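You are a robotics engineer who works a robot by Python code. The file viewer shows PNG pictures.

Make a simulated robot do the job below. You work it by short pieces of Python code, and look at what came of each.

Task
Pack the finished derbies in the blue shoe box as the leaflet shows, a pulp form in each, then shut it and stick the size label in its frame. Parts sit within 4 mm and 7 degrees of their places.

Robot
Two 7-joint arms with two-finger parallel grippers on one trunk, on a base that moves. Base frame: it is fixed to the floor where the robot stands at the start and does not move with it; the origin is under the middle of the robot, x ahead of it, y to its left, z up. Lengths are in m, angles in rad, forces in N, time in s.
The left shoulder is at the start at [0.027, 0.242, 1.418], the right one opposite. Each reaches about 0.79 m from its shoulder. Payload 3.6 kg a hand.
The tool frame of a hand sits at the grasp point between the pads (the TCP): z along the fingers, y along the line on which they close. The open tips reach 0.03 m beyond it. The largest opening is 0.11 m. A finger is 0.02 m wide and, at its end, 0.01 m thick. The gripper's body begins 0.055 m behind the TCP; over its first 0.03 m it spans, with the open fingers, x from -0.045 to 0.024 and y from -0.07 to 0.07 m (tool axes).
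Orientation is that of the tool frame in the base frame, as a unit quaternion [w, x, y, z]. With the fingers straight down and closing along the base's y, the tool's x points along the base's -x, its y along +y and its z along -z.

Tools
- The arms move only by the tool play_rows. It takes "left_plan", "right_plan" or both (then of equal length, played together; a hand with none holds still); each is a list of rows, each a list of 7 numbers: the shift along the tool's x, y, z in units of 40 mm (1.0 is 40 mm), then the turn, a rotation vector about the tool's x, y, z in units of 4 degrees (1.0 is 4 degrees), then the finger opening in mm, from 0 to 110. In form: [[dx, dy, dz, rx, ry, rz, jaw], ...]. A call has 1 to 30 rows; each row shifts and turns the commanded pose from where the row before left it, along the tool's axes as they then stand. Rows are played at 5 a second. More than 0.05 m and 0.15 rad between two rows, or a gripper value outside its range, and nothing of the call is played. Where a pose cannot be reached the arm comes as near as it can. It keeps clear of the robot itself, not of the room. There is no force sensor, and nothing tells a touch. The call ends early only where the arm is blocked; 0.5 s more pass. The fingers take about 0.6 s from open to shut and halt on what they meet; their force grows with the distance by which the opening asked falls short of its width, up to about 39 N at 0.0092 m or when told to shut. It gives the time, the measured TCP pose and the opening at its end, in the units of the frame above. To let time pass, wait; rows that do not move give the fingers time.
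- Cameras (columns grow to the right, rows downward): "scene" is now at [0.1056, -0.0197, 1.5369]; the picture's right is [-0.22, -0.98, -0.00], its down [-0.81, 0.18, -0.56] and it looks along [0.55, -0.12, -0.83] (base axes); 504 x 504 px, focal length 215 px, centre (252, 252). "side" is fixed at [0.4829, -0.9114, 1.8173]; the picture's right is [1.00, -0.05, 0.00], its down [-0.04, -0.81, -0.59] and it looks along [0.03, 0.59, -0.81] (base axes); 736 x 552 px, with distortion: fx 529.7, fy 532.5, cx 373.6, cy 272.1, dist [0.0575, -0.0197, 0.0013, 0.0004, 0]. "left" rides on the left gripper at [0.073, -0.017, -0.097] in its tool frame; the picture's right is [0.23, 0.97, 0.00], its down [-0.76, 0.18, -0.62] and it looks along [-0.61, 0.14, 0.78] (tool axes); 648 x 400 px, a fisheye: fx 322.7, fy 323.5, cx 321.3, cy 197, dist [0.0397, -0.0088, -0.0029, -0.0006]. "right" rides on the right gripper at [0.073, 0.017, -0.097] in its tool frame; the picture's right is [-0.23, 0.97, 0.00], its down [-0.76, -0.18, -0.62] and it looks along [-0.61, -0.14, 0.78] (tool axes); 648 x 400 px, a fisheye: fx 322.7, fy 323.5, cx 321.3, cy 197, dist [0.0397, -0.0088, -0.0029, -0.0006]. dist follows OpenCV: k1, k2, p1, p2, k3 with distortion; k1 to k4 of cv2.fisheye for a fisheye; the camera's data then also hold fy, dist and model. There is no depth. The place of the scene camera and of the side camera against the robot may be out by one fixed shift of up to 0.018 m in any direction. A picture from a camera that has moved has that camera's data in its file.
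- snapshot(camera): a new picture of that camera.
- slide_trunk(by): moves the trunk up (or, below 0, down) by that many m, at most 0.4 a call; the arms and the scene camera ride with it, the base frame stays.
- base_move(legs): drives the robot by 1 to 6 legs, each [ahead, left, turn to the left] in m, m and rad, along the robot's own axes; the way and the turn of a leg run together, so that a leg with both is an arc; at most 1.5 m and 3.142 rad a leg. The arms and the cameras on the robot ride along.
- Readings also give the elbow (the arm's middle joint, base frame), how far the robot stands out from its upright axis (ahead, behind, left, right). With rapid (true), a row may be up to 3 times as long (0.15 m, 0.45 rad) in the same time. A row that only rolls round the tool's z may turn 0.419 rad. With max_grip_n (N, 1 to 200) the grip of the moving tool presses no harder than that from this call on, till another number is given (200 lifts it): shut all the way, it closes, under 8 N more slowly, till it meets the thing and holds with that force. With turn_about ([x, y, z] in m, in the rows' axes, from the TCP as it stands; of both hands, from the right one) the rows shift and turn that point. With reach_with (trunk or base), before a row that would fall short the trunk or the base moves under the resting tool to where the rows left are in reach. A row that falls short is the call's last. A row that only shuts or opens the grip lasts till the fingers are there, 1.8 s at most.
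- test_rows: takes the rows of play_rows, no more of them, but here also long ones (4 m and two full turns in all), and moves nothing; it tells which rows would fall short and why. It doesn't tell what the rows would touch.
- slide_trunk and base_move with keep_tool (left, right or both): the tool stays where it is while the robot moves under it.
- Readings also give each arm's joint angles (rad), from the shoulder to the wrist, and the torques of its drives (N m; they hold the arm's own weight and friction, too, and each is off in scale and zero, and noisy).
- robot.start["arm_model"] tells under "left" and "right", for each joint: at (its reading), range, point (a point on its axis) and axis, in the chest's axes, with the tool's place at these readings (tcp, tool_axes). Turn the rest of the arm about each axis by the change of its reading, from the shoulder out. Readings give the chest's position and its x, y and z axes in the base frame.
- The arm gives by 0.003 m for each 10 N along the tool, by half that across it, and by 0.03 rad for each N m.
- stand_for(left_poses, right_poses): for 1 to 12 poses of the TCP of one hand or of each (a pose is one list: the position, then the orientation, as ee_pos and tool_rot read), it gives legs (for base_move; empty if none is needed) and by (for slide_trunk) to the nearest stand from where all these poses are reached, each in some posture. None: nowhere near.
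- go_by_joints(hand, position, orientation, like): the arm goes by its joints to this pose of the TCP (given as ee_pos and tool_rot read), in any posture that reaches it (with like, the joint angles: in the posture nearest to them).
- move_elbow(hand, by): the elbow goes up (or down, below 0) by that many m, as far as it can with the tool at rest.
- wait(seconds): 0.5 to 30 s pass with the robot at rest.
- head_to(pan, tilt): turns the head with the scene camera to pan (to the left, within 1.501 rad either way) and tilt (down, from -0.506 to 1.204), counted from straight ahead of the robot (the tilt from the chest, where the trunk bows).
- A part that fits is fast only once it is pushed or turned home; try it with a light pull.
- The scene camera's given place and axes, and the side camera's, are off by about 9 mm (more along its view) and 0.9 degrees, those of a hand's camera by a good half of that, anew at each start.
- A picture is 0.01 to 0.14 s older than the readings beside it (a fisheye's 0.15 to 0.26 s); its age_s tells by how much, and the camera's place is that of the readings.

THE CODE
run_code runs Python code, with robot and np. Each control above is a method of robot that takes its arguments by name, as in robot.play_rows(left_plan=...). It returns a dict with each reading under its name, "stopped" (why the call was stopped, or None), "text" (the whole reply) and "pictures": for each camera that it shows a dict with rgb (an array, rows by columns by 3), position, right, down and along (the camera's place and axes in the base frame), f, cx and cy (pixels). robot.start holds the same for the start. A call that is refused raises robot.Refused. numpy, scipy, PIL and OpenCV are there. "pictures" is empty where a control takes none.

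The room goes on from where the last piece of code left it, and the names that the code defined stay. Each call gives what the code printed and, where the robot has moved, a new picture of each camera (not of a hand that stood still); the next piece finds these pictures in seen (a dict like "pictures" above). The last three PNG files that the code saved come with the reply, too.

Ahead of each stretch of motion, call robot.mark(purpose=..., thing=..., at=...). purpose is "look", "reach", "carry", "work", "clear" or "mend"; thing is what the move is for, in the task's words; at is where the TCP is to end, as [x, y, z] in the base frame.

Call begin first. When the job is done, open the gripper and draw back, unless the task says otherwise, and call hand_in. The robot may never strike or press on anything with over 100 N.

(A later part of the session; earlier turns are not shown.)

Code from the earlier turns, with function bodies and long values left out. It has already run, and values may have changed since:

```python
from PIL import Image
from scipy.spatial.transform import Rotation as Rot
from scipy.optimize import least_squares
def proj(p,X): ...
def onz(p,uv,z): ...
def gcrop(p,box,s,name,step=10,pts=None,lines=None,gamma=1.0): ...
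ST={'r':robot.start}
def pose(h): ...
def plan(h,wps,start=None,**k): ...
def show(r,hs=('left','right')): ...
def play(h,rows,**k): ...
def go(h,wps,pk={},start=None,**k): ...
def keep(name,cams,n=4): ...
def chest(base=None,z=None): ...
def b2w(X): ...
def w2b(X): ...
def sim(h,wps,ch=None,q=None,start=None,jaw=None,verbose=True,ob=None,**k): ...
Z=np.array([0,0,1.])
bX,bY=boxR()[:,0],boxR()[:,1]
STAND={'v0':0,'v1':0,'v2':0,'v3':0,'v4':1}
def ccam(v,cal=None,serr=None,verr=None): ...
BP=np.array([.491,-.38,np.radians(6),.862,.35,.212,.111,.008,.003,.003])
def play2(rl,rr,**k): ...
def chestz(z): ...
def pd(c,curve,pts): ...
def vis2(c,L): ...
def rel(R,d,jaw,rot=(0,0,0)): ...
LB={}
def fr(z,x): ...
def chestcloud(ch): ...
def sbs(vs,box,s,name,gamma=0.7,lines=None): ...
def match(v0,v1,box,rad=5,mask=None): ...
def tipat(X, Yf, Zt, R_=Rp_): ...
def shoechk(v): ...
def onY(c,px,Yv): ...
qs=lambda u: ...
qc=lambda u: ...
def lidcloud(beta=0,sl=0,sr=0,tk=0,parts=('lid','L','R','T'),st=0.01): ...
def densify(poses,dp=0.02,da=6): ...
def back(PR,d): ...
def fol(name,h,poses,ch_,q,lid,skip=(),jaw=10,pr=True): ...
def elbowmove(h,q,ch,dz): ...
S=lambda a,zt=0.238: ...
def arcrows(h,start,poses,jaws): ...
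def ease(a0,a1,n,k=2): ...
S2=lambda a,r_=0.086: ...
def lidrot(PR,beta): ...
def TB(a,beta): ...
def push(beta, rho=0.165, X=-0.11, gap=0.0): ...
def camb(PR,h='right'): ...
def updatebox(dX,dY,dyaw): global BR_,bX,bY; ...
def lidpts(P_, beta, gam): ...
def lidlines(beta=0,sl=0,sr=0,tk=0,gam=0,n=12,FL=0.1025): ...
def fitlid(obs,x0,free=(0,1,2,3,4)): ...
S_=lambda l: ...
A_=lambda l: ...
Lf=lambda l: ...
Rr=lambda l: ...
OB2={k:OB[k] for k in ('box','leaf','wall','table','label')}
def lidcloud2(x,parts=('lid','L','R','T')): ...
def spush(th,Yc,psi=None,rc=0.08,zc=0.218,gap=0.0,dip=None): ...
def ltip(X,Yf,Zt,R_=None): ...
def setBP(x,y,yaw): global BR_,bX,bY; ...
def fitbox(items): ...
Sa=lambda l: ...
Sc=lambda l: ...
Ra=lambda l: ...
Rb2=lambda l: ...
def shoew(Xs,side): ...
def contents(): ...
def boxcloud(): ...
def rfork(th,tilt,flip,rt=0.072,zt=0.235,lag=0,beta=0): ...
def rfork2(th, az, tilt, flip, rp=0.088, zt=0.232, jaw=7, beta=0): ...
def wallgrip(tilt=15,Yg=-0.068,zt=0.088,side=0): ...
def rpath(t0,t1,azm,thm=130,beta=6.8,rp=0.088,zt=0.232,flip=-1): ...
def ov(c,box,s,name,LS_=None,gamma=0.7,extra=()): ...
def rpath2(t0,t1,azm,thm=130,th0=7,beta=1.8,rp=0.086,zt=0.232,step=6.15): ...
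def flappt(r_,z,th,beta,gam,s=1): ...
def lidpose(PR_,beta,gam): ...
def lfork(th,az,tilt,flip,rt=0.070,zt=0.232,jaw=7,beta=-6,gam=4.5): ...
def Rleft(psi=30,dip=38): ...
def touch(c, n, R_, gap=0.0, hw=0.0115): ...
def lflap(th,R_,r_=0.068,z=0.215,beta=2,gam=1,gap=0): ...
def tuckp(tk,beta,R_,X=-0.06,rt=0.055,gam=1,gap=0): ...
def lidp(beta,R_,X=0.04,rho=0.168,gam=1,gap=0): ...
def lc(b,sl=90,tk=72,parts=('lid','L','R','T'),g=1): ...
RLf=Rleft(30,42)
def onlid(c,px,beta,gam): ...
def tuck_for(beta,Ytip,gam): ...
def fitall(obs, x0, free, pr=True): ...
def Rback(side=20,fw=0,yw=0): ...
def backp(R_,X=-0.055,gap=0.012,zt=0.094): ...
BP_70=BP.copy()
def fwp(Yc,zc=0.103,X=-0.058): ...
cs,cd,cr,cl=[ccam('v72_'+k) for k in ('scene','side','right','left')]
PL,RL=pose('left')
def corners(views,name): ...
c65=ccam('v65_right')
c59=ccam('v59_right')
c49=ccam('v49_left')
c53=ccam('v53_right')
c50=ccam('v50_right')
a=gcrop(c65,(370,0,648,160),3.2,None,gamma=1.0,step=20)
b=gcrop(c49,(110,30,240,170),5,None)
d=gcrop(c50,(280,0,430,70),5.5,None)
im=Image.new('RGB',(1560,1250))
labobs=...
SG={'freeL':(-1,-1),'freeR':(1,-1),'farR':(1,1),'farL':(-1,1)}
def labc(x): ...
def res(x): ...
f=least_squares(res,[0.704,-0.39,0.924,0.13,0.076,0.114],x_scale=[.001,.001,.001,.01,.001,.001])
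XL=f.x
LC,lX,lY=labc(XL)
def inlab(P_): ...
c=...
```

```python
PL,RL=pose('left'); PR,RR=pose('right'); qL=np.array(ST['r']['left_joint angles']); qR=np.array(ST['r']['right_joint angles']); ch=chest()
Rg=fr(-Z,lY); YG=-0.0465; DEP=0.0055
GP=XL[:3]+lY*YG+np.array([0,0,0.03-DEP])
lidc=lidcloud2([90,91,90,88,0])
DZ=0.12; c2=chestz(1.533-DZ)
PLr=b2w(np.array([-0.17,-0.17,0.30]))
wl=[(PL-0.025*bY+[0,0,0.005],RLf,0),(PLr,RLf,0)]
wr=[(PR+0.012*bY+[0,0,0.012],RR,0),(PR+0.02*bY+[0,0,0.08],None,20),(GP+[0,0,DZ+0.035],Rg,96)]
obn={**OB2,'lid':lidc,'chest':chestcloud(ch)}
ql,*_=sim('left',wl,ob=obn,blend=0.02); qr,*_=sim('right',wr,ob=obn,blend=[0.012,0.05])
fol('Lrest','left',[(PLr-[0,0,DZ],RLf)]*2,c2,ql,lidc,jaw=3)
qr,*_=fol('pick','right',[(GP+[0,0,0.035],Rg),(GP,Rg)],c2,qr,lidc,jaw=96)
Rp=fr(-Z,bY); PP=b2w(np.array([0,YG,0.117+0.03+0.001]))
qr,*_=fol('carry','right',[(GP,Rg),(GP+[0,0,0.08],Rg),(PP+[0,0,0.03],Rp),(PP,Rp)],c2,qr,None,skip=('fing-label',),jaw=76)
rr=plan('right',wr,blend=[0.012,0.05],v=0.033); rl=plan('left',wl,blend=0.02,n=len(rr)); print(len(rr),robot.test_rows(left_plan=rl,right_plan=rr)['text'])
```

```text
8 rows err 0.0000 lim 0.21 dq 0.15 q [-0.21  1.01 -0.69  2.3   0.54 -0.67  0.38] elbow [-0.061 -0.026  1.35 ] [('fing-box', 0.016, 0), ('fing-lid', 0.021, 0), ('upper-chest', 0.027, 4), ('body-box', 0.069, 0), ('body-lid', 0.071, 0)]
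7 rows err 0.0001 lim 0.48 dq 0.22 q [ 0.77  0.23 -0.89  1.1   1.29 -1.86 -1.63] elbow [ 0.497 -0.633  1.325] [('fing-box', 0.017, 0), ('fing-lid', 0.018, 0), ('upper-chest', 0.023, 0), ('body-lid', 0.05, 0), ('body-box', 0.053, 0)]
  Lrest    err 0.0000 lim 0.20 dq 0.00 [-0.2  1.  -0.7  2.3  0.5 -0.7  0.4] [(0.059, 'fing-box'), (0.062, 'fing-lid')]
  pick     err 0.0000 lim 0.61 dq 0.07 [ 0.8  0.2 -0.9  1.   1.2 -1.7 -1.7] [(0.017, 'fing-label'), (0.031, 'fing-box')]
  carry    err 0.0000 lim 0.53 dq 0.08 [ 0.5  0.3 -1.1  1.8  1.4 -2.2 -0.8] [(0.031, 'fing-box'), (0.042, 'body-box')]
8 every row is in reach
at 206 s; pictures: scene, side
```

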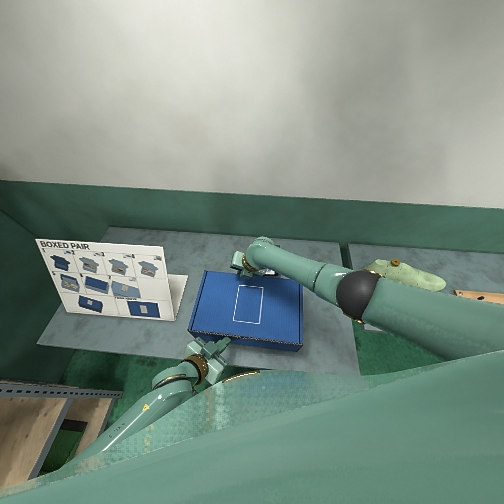

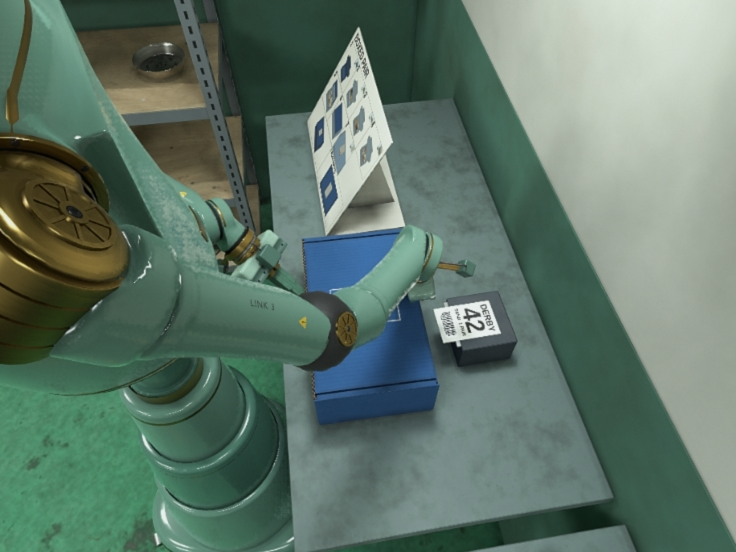

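```python
PLr=b2w(np.array([-0.19,-0.165,0.29])); wl=[(PL-0.025*bY+[0,0,0.005],RLf,0),(PLr,RLf,0)]
rr=plan('right',wr,blend=[0.012,0.05],v=0.028); rl=plan('left',wl,blend=0.02,n=len(rr))
robot.mark(purpose='reach',thing='size label (the left hand lets go of the box and draws back)',at=[float(v) for v in GP])
r=play2(rl,rr)
STAND['v74']=3; keep('v74',['side','scene','left','right'])
corners(['v72','v73','v74'],'a.png')
cs,cd,cr,cl=[ccam('v74_'+k) for k in ('scene','side','right','left')]
gcrop(cs,(180,260,310,355),10,'c.png',gamma=0.7)
```

```text
t 207.6 stopped: None base [0.1465, -0.4755, 0.44] chest [0.1501, -0.4763, 1.5341]
left [0.3225, -0.1966, 1.1416] [0.399, 0.192, 0.893, -0.083] open 0.0001 elbow [-0.0521, -0.017, 1.3587] q [-0.164, 1.042, -0.723, 2.243, 0.565, -0.592, 0.353] tq [4.91, 6.21, 4.27, 4.69, 0.03, 0.5, 0.0]
right [0.6579, -0.3948, 1.1018] [-0.001, 0.998, 0.064, -0.001] open 0.0959 elbow [0.4995, -0.6366, 1.3235] q [0.771, 0.236, -0.892, 1.112, 1.295, -1.859, -1.625] tq [14.41, -0.97, 3.93, 4.69, 0.06, -0.11, 0.02]
at 208 s; pictures: scene, right, left, side, a.png, c.png
```

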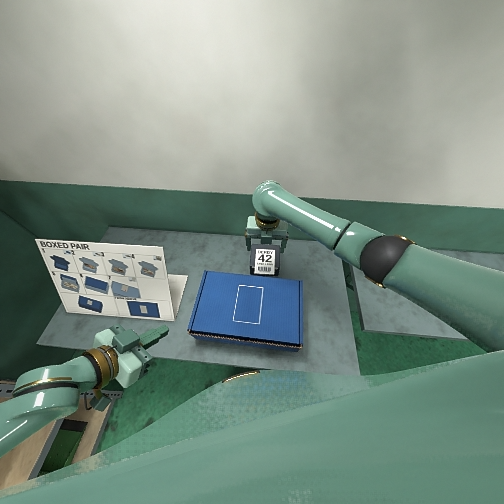

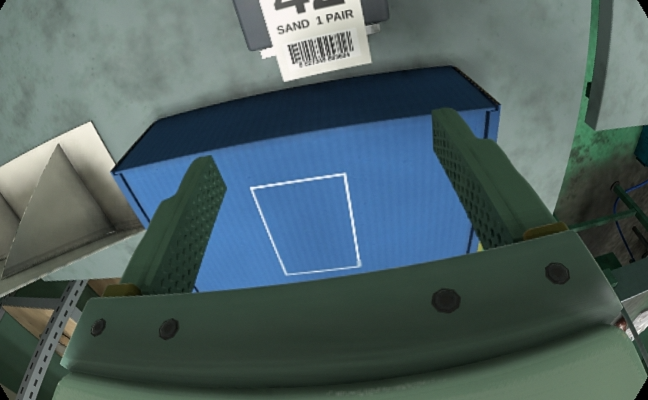

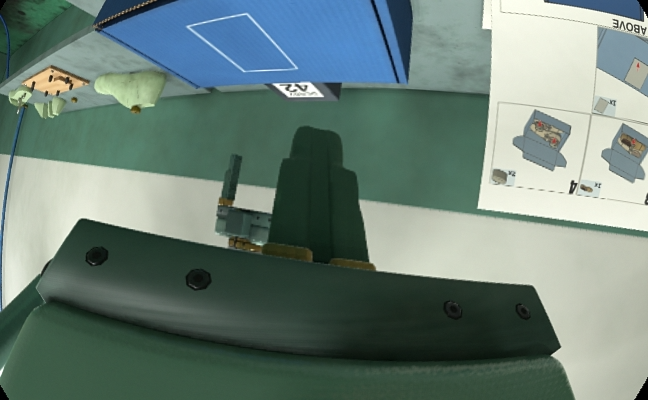

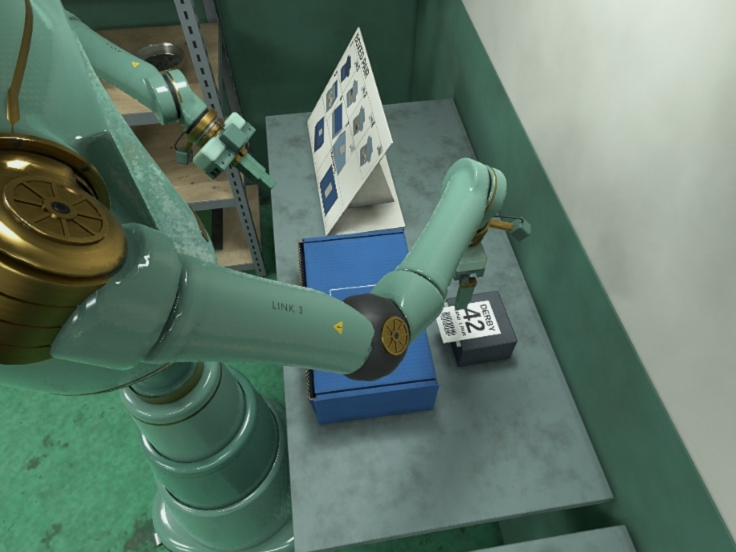

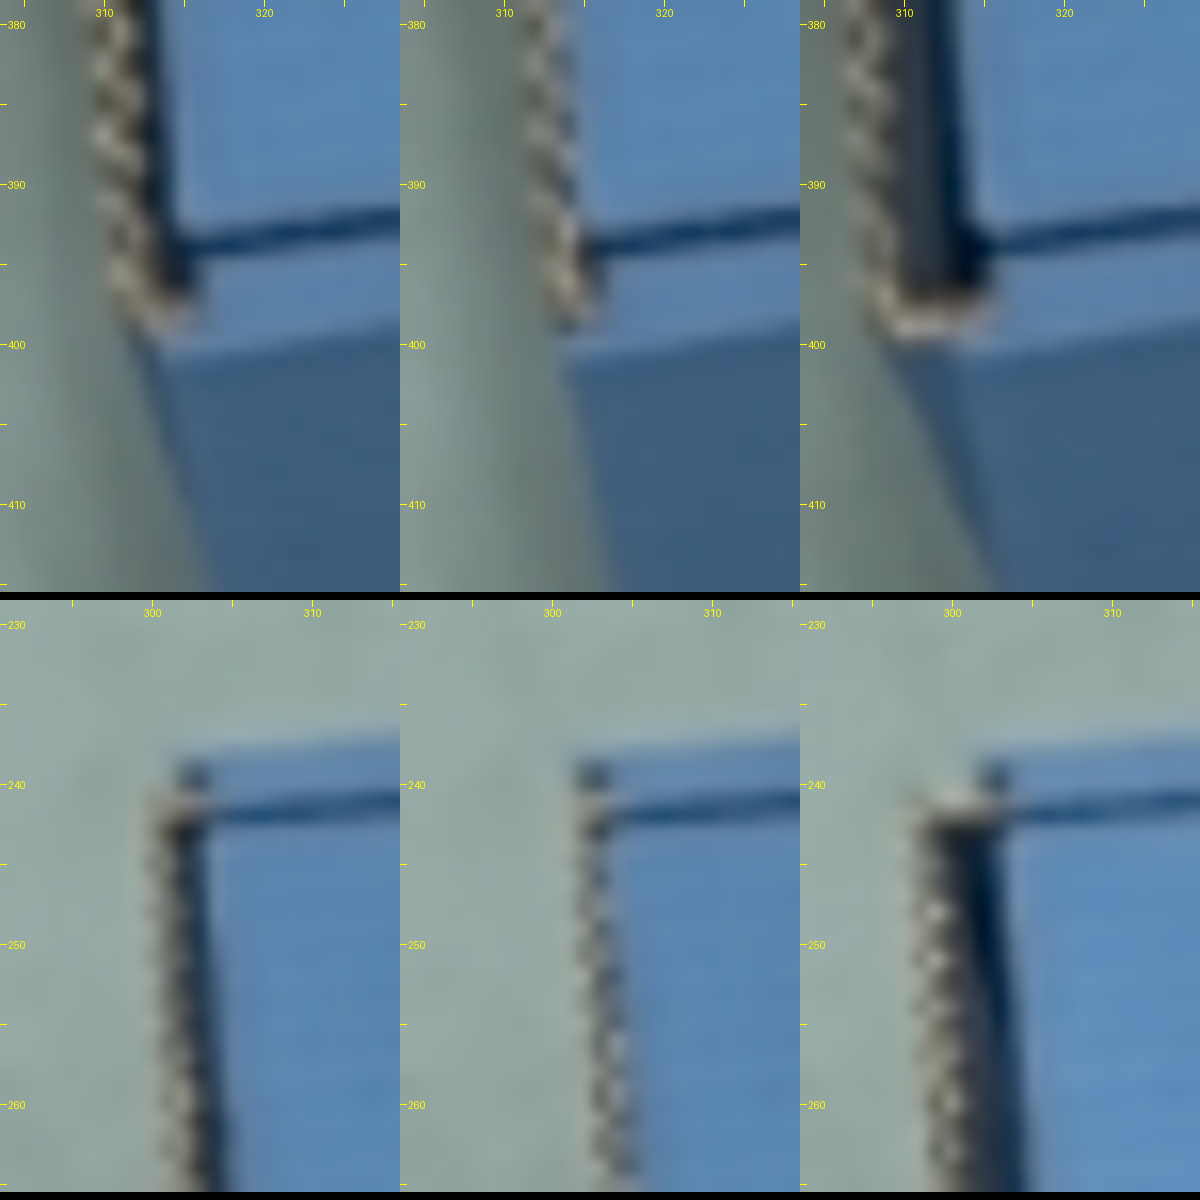

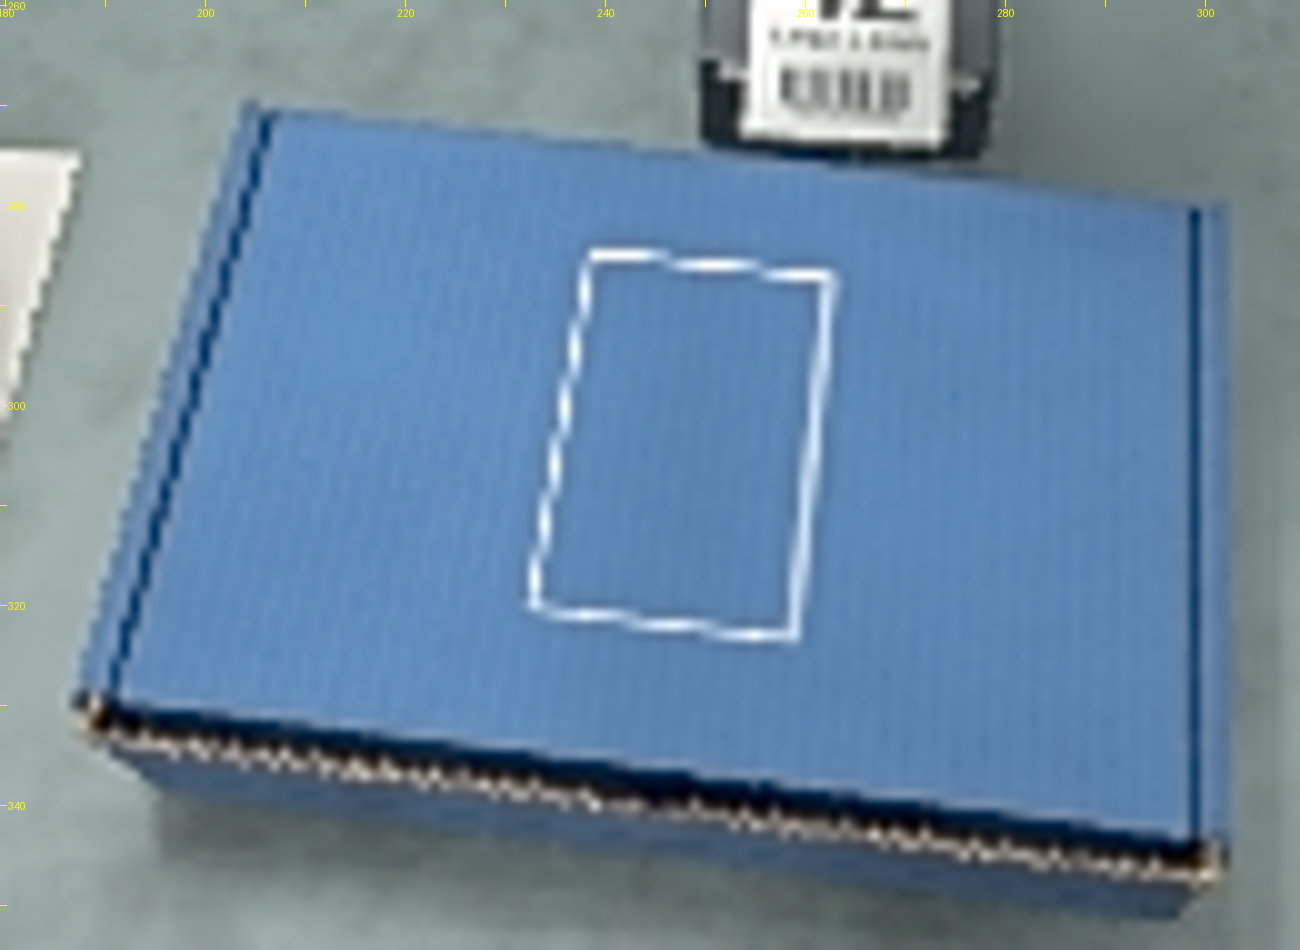

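```python
gcrop(cr,(235,160,375,290),8,'a.png',gamma=0.9); gcrop(cl,(175,0,310,85),9,'b.png'); gcrop(cr,(230,0,400,95),8,'c.png')
PR,RR=pose('right')
robot.mark(purpose='reach',thing='size label',at=[float(v) for v in GP])
r=robot.slide_trunk(by=-DZ); show(r)
STAND['v75']=3; keep('v75',['side','scene','left','right'])
```

```text
t 209.6 stopped: None base [0.1465, -0.4755, 0.44] chest [0.1543, -0.4725, 1.4138]
left [0.3222, -0.1958, 1.0217] [0.399, 0.192, 0.893, -0.082] open 0.0001 elbow [-0.05, -0.0114, 1.2409] q [-0.159, 1.058, -0.728, 2.251, 0.532, -0.574, 0.375] tq [4.62, 6.29, 3.94, 4.64, -0.13, 0.64, -0.1]
right [0.6546, -0.3951, 0.9829] [-0.001, 0.998, 0.064, 0.0] open 0.0959 elbow [0.5052, -0.639, 1.2035] q [0.785, 0.264, -0.929, 1.159, 1.323, -1.861, -1.588] tq [13.37, -0.72, 3.88, 4.61, -0.06, -0.01, 0.0]
at 210 s; pictures: scene, right, left, side, a.png, b.png, c.png
```

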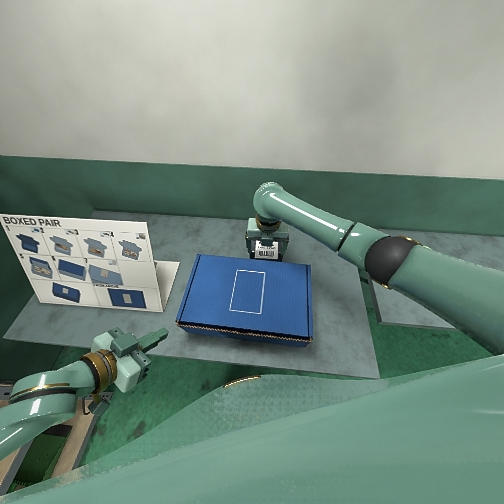

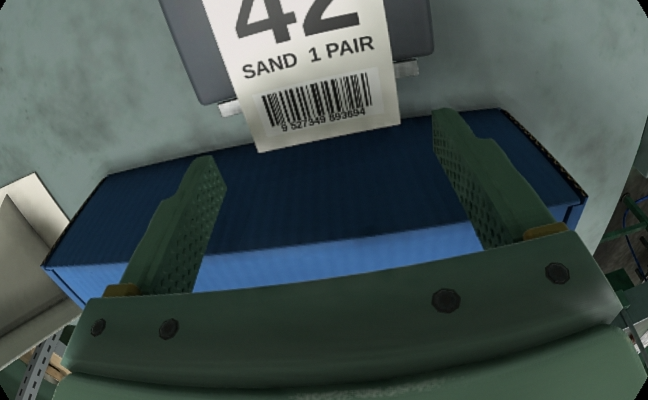

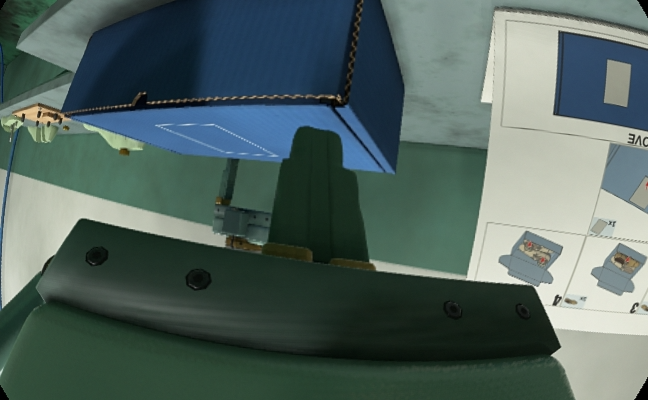

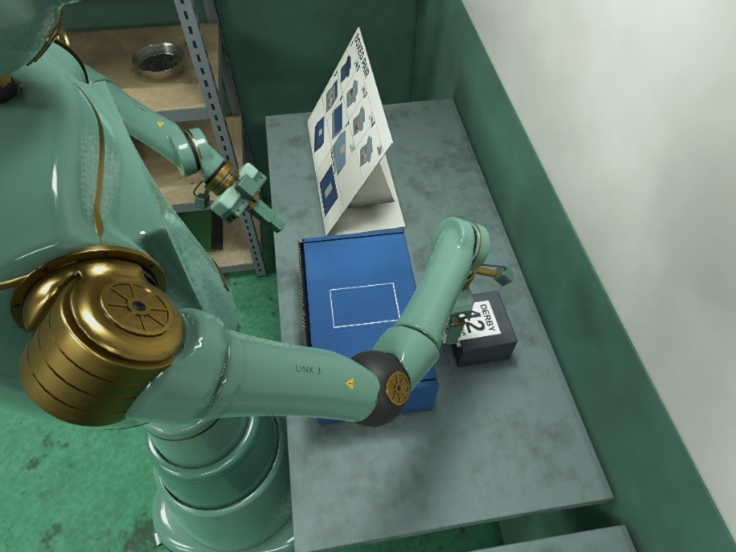

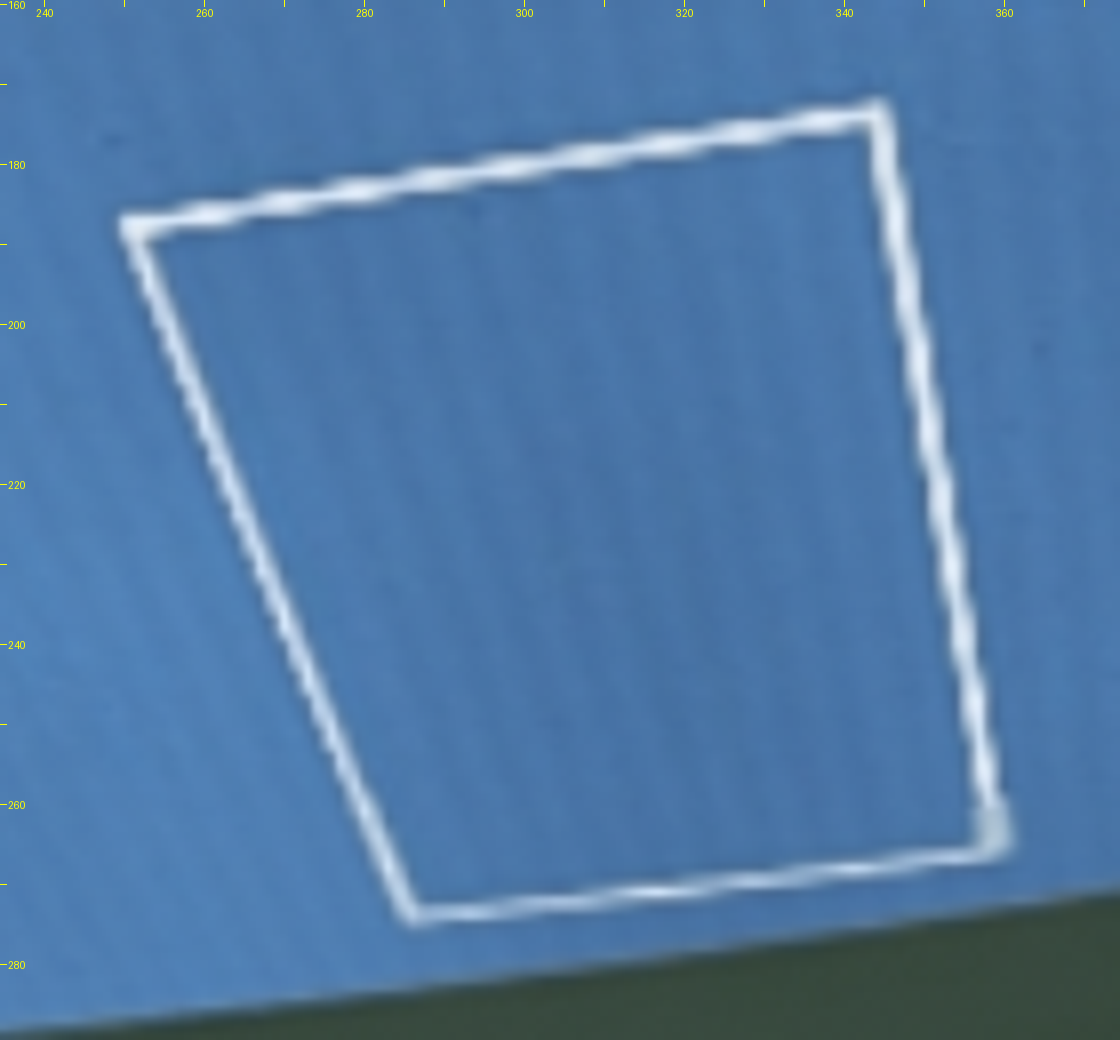

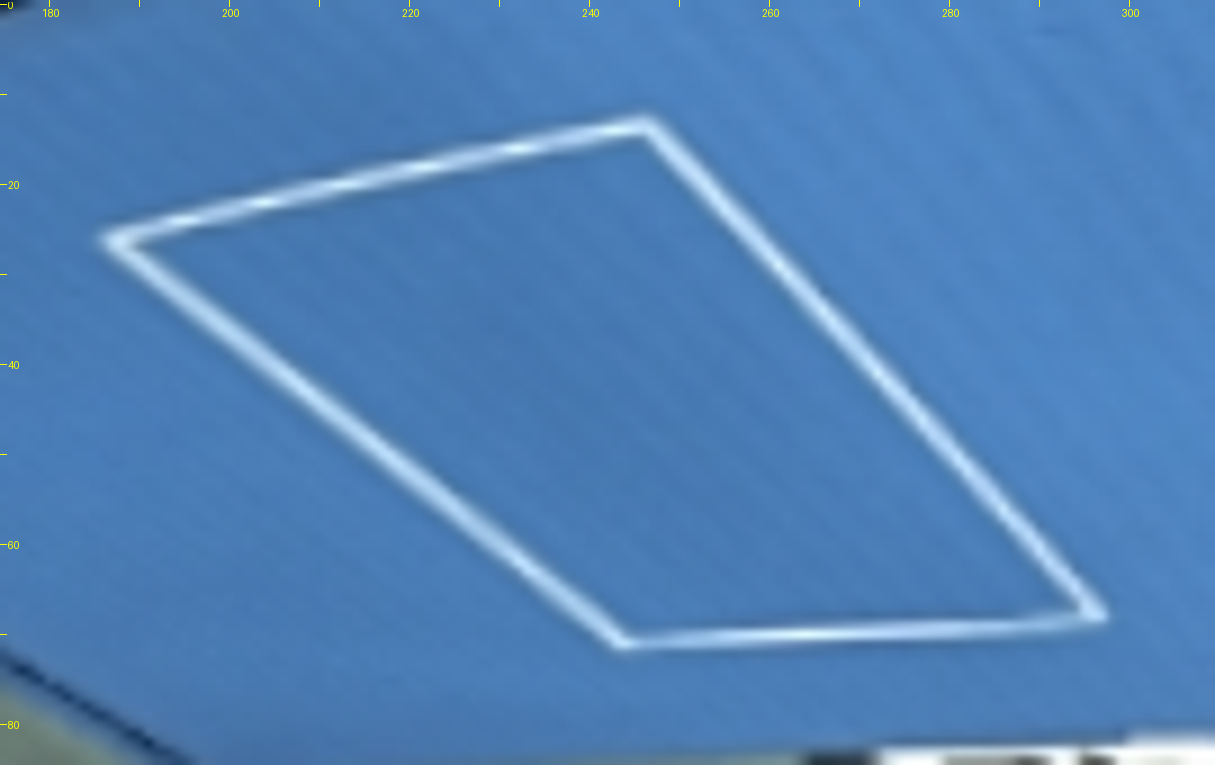

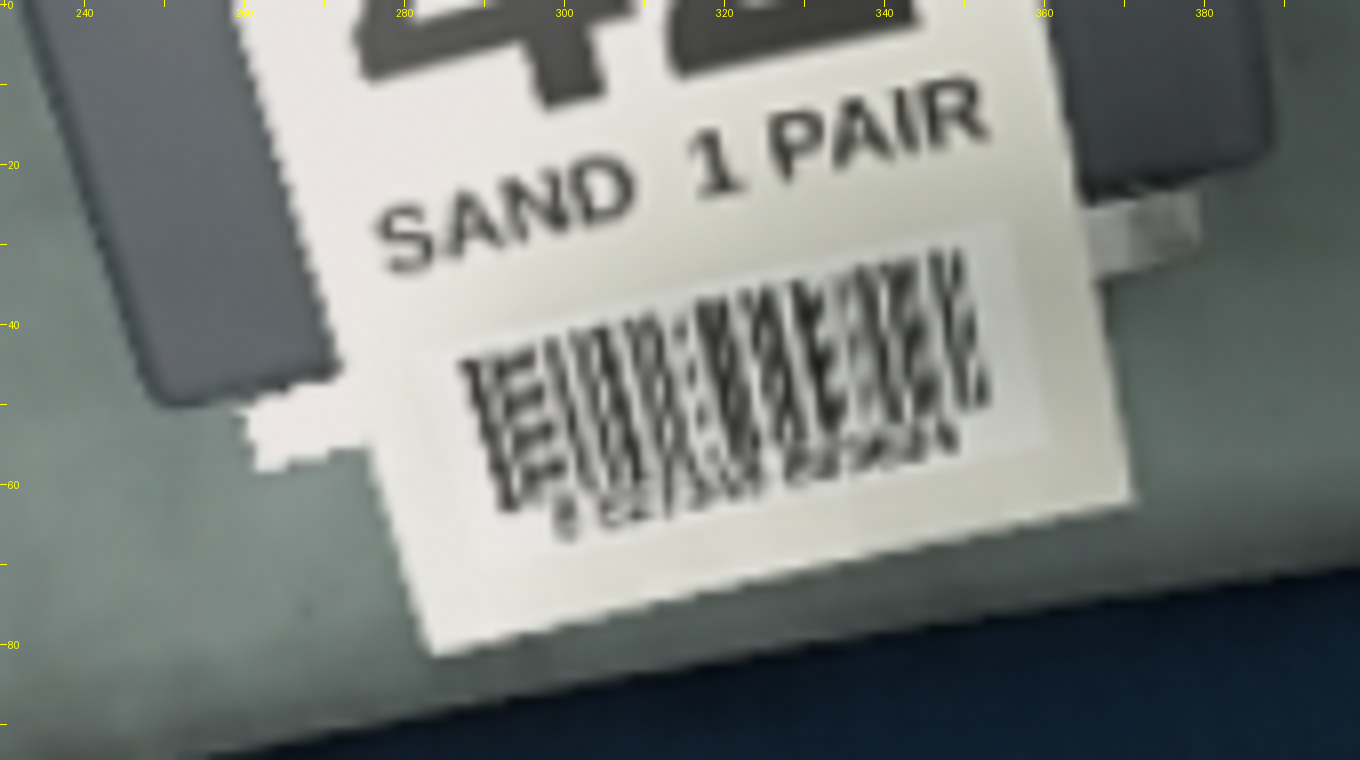

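```python
cr74,cl74=cr,cl
cs,cd,cr,cl=[ccam('v75_'+k) for k in ('scene','side','right','left')]
Pn,Rn=pose('right')
tips=[np.array([Pn+Rn@np.array([x,y,z]) for x,z in ((-0.01,0.0),(-0.01,0.03),(0.01,0.03),(0.01,0))]) for y in (-0.0497,0.0497)]
lab=[np.linspace(LC[a],LC[b],8) for a,b in (('freeL','freeR'),('freeR','farR'),('farL','freeL'))]
gcrop(cr,(170,60,490,210),5,'a.png',gamma=0.7,lines=vis2(cr,tips+lab))
gcrop(cd,(320,275,410,335),14,'b.png'); gcrop(cs,(220,260,275,325),16,'c.png')
```

```text
at 210 s; pictures: a.png, b.png, c.png
```

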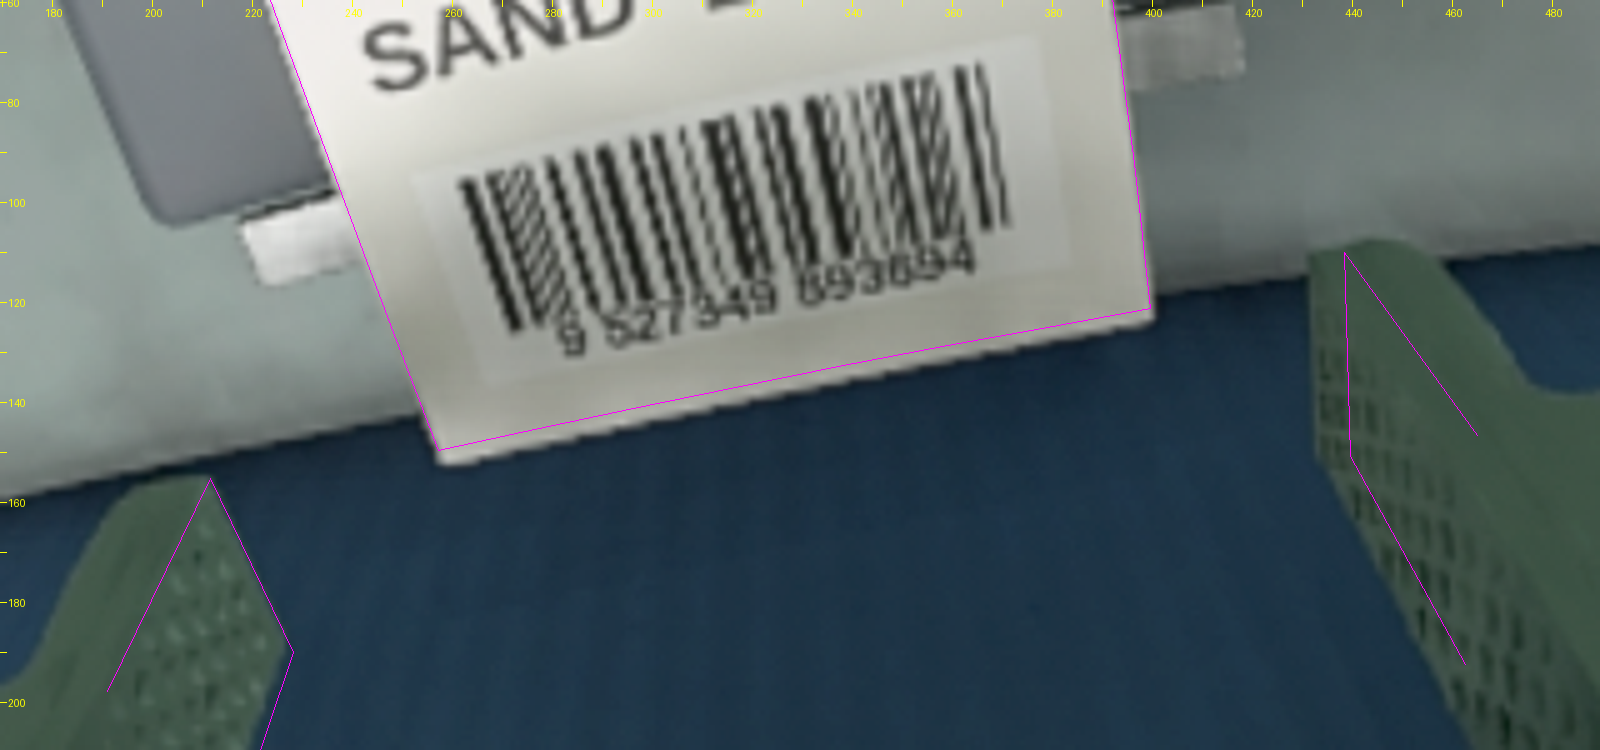

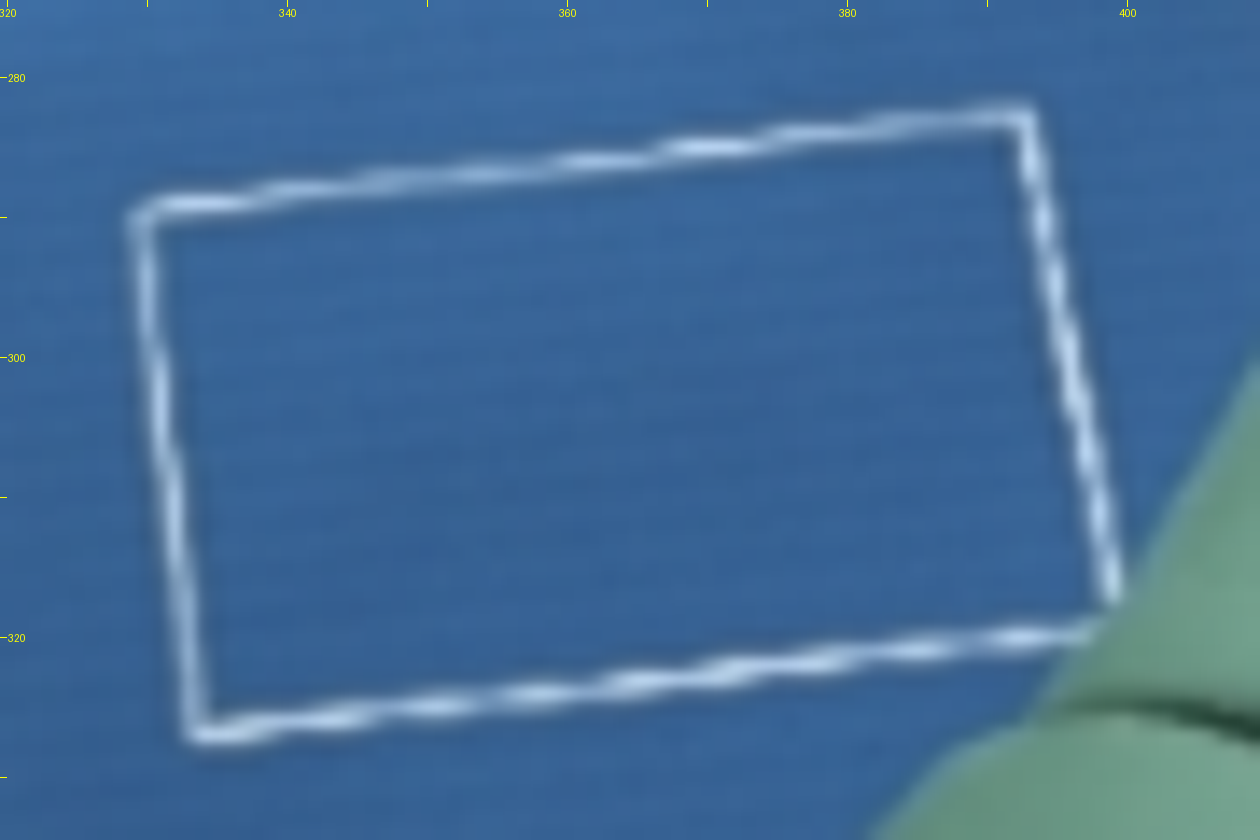

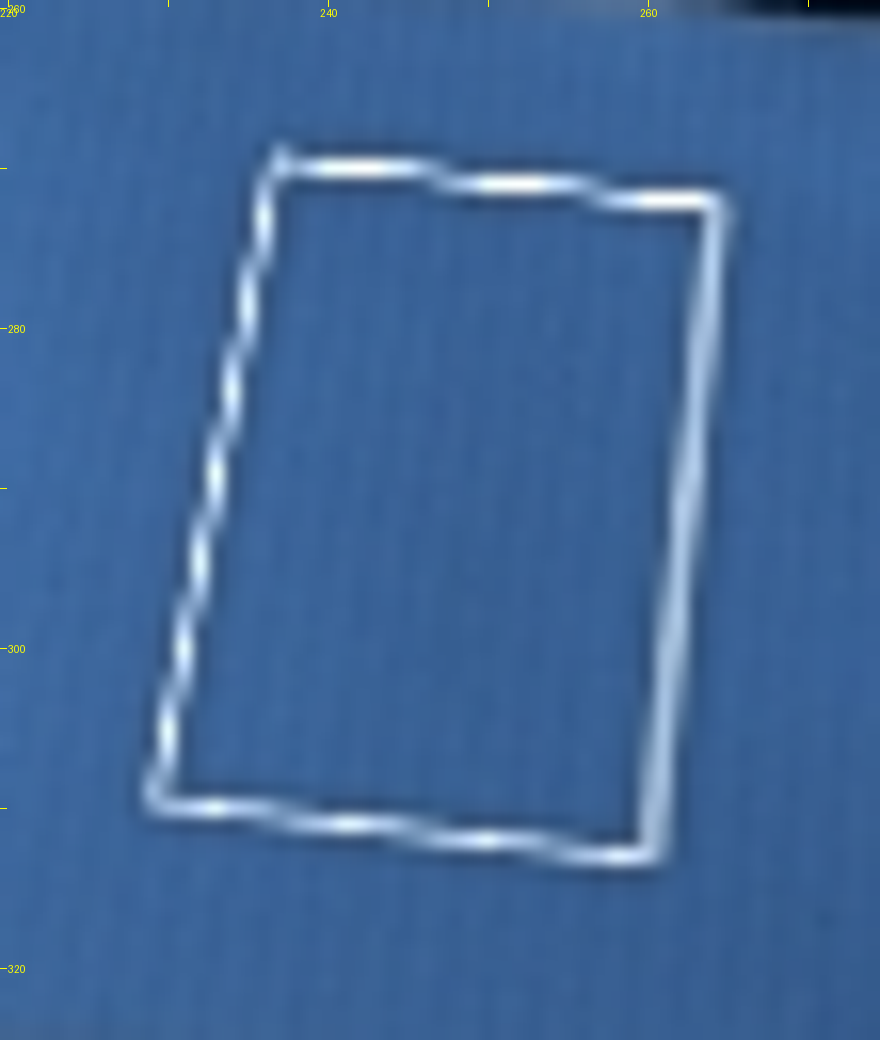

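```python
frobs=[(cr74,{'farL':(251.2,188),'farR':(344.3,173.3),'freeR':(358.5,266),'freeL':(286,273.7)},0.7),(cl74,{'freeR':(187,26.2),'freeL':(246.3,13.2),'farL':(296,67.8),'farR':(243.7,71)},0.5),
 (cd,{'freeL':(329.5,289.4),'farL':(392.7,282.4),'freeR':(333.5,327.2),'farR':(399.3,319.2)},1),(cs,{'farL':(236.5,269.6),'farR':(264.2,272.2),'freeR':(260,313.2),'freeL':(229.2,309.5)},1)]
def fitrect(ob,x0,free=range(6)):
    x0=np.array(x0,float); free=list(free); sc=np.array([.001,.001,.001,.01,.001,.001])
    def res(z):
        x=x0.copy(); x[free]=z; C,_,_=labc(x); return np.concatenate([w*(np.asarray(proj(c,C[k])).ravel()-p) for c,d,w in ob for k,p in d.items()])
    f=least_squares(res,x0[free],x_scale=sc[free]); x=x0.copy(); x[free]=f.x; return x,f.fun
XF,fu=fitrect(frobs,[0.5,-0.37,0.968,0.1,0.084,0.122]); print(np.round(XF,4),np.degrees(XF[3]),np.round(w2b(XF[:3]),4),np.round(fu,1))
for o in frobs:
    x,fu=fitrect([o],XF,(0,1,3)); print(o[0]['cam'],np.round(x[:2]-XF[:2],4),round(np.degrees(x[3]),2),np.round(fu,1))
GP2=XL[:3]+lY*(-0.0475)+lX*0.0015+np.array([0,0,0.0005+0.03-0.006])
r=go('right',[(GP2,Rg,88)],v=0.015)
STAND['v76']=3; keep('v76',['side','right'])
cd,cr=[ccam('v76_'+k) for k in ('side','right')]
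gcrop(cr,(170,40,490,230),5,'a.png',gamma=0.7); gcrop(cd,(410,280,525,372),10,'b.png')
```

```text
[ 0.5035 -0.3683  0.9674  0.0845  0.083   0.1235] 4.842383280911689 [0.0009 0.0015 0.1161] [-0.8 -0.3 -0.5  0.3 -0.3 -0.5 -0.9 -0.2 -1.1 -0.8 -0.8 -0.7 -0.3 -0.2
 -0.5 -0.1 -0.2 -0.  -0.5  0.1 -0.4 -0.7 -0.2 -0.3  1.2 -0.6  1.  -0.3
  1.  -0.8  1.1 -0.8]
right [-0.0003 -0.0008] 4.97 [-0.1 -0.   0.1  0.4  0.3 -0.5 -0.3 -0.1]
left [0.0026 0.0004] 4.81 [-0.3 -0.2  0.  -0.   0.2  0.3  0.   0.3]
side [ 0.0006 -0.0006] 4.93 [ 0.1  0.3 -0.2  0.3 -0.  -0.4  0.1 -0.1]
scene [-0.0026  0.0025] 5.09 [ 0.1  0.  -0.1  0.2  0.  -0.1  0.  -0. ]
t 210.9 stopped: None base [0.1465, -0.4755, 0.44] chest [0.1547, -0.4723, 1.4137]
right [0.6569, -0.3961, 0.9454] [0.001, 0.998, 0.068, -0.001] open 0.0879 elbow [0.4962, -0.6287, 1.1992] q [0.77, 0.225, -0.946, 1.026, 1.243, -1.719, -1.71] tq [14.02, -0.28, 3.81, 4.61, -0.04, -0.02, -0.01]
at 211 s; pictures: scene, right, side, a.png, b.png
```

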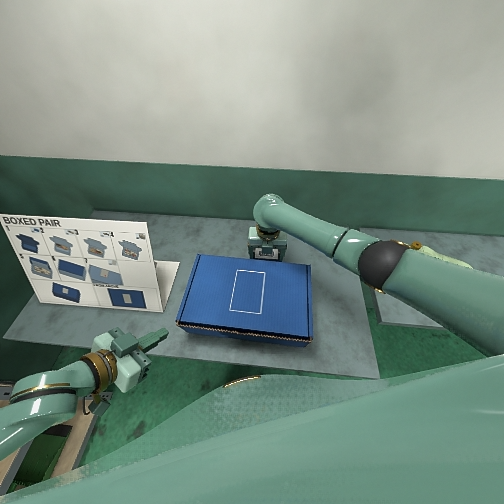

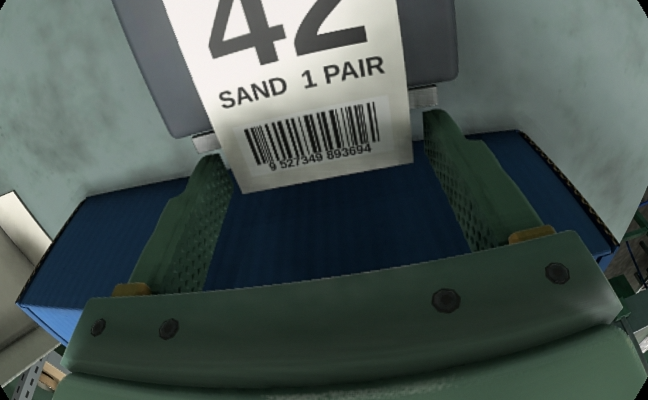

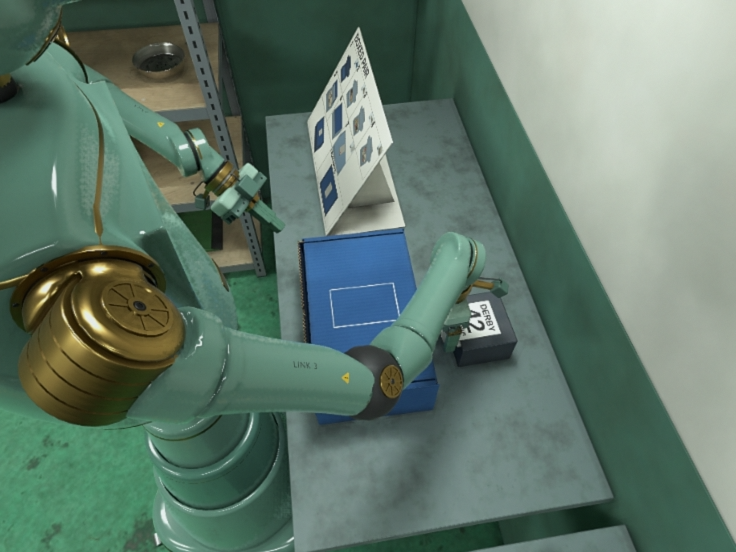

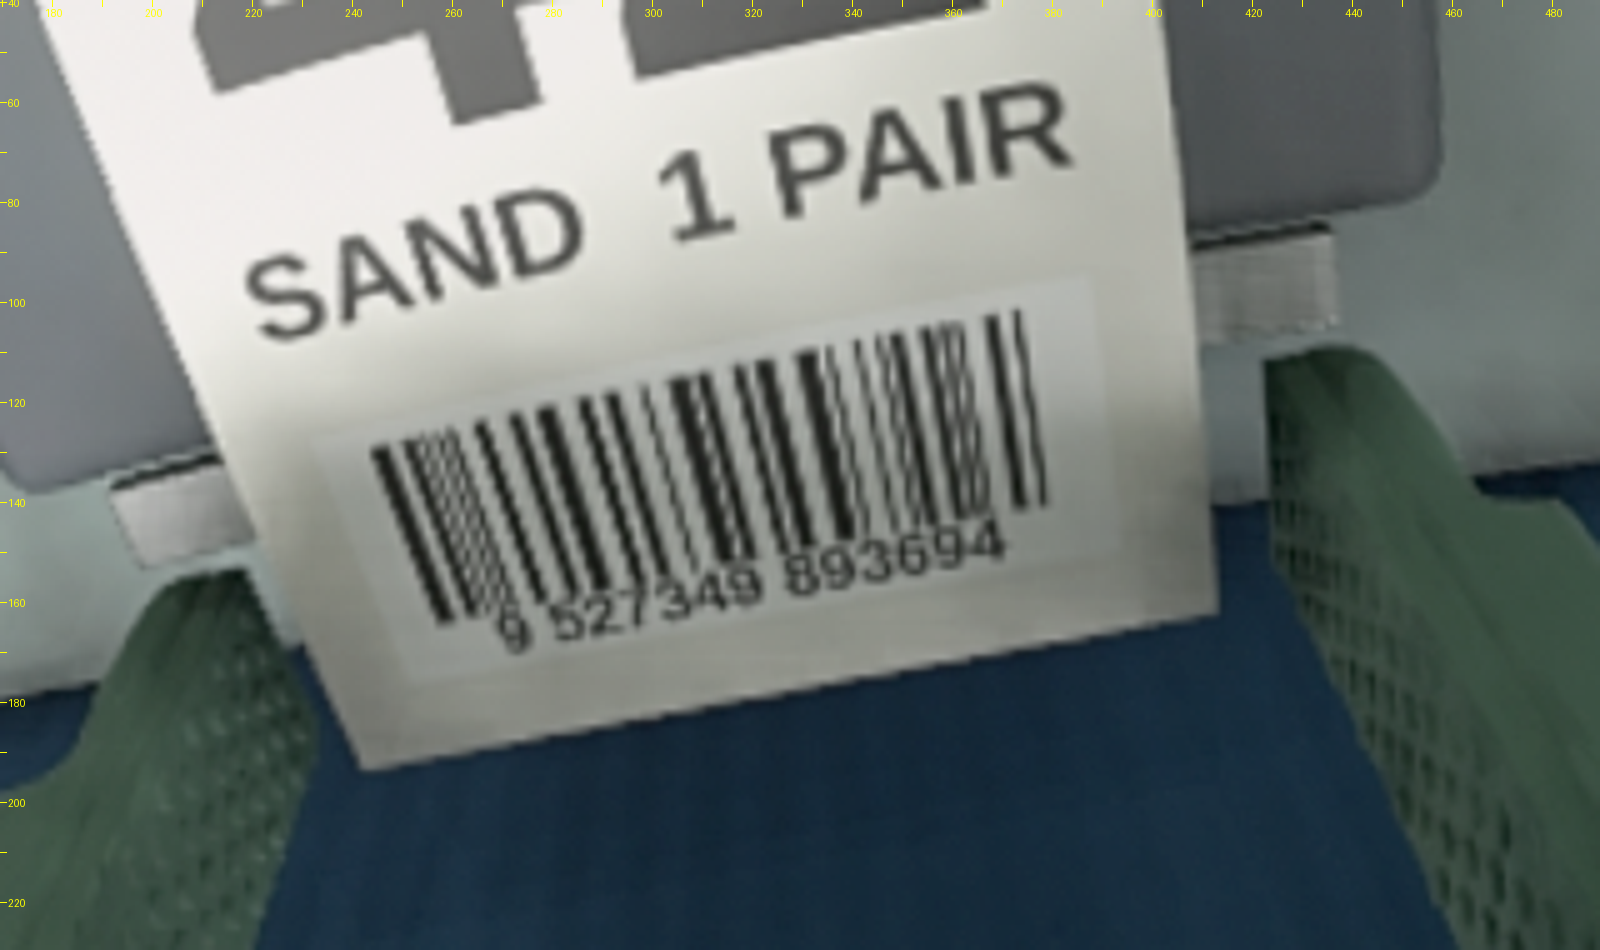

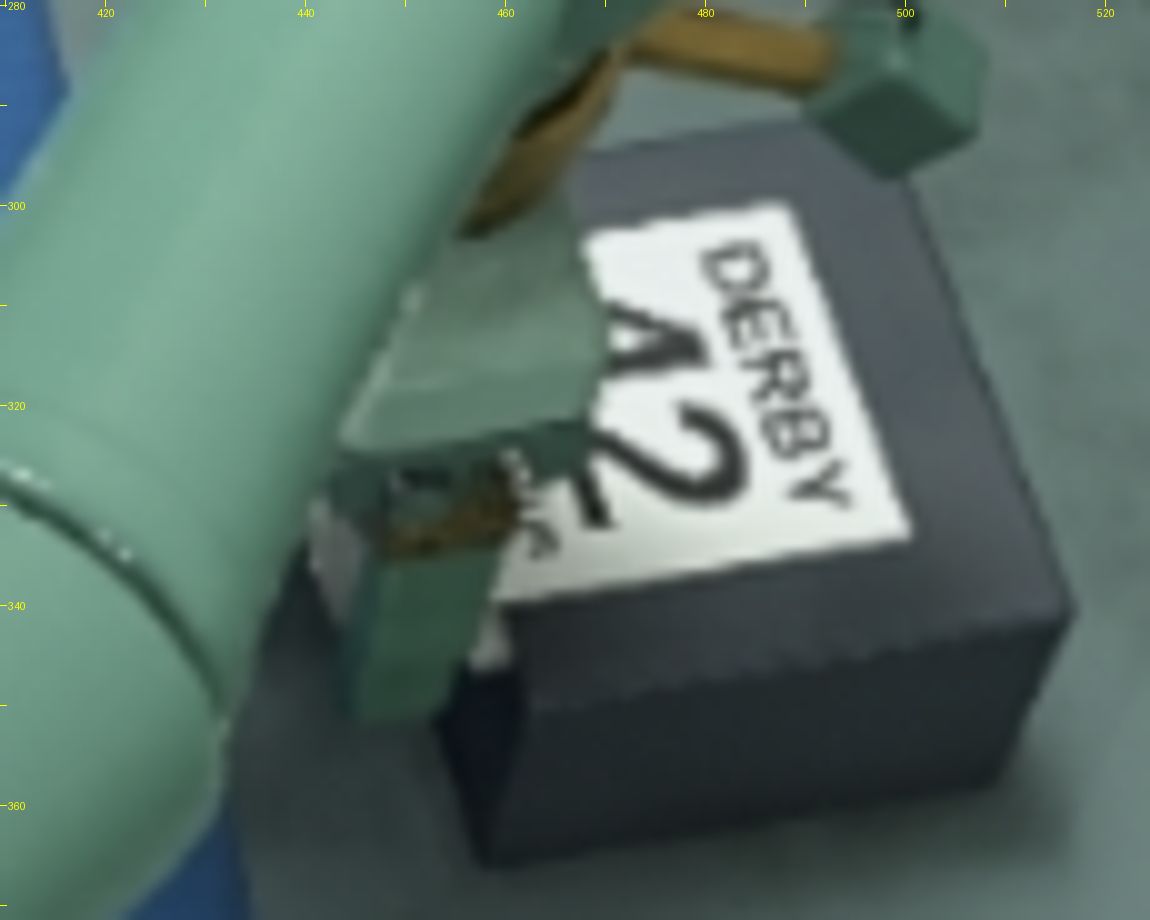

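```python
Pn,Rn=pose('right')
def intool(c,Pn,Rn,pts_t,px):
    f=least_squares(lambda d:np.concatenate([np.asarray(proj(c,Pn+Rn@(np.array(p)+d))).ravel()-q for p,q in zip(pts_t,px)]),np.zeros(3),x_scale=.001); return f.x,f.fun
g=0.04395
dtip,fu=intool(cr,Pn,Rn,[(0.01,-g,0.03),(-0.01,-g,0.03),(0.01,g,0.03),(-0.01,g,0.03)],[(218.7,153),(233,187),(422,111.5),(423.7,152)]); print('tips offset',np.round(dtip,4),np.round(fu,1))
def labtool(c,Pn,Rn,fl,fr_,le,re,W=0.0763,x0=(-0.01,0,0.023,0,0),free=(0,1,2,3)):
    x0=np.array(x0,float); free=list(free)
    def cs_(x):
        R_=Rot.from_rotvec([0,x[4],x[3]]).as_matrix()
        return {k:Pn+Rn@(x[:3]+R_@np.array([a,b*W/2,0])) for k,(a,b) in {'freeL':(0,-1),'freeR':(0,1),'farL':(0.114,-1),'farR':(0.114,1)}.items()}
    def res(z):
        x=x0.copy(); x[free]=z; C=cs_(x)
        return np.r_[np.asarray(proj(c,C['freeL'])).ravel()-fl,np.asarray(proj(c,C['freeR'])).ravel()-fr_,pd(c,np.linspace(C['freeL'],C['farL'],30),np.array(le,float)),pd(c,np.linspace(C['freeR'],C['farR'],30),np.array(re,float))]
    f=least_squares(res,x0[free],x_scale=np.array([.001,.001,.001,.01,.01])[free]); x=x0.copy(); x[free]=f.x
    print('free edge mid in tool',np.round(x[:3],4),'yaw,pitch',np.round(np.degrees(x[3:]),2),np.round(f.fun,1)); return x,cs_(x)
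x76,C76=labtool(cr,Pn,Rn,(241.7,193.7),(413,162),[(176,40),(212,128)],[(402,40),(407.5,90)])
print('rel. to tips',np.round(x76[:3]-dtip,4))
```

```text
tips offset [-0.0008 -0.0014 -0.0019] [-0.9 -0.8  1.2  0.7 -0.4 -0.3  0.2  0.5]
free edge mid in tool [-0.0104 -0.0019  0.0216] yaw,pitch [-0.01  0.  ] [-0.1 -0.1  0.3  0.1 -0.1 -0.   0.2  0. ]
rel. to tips [-0.0096 -0.0005  0.0235]
at 211 s; pictures: none, as the robot has not moved
```

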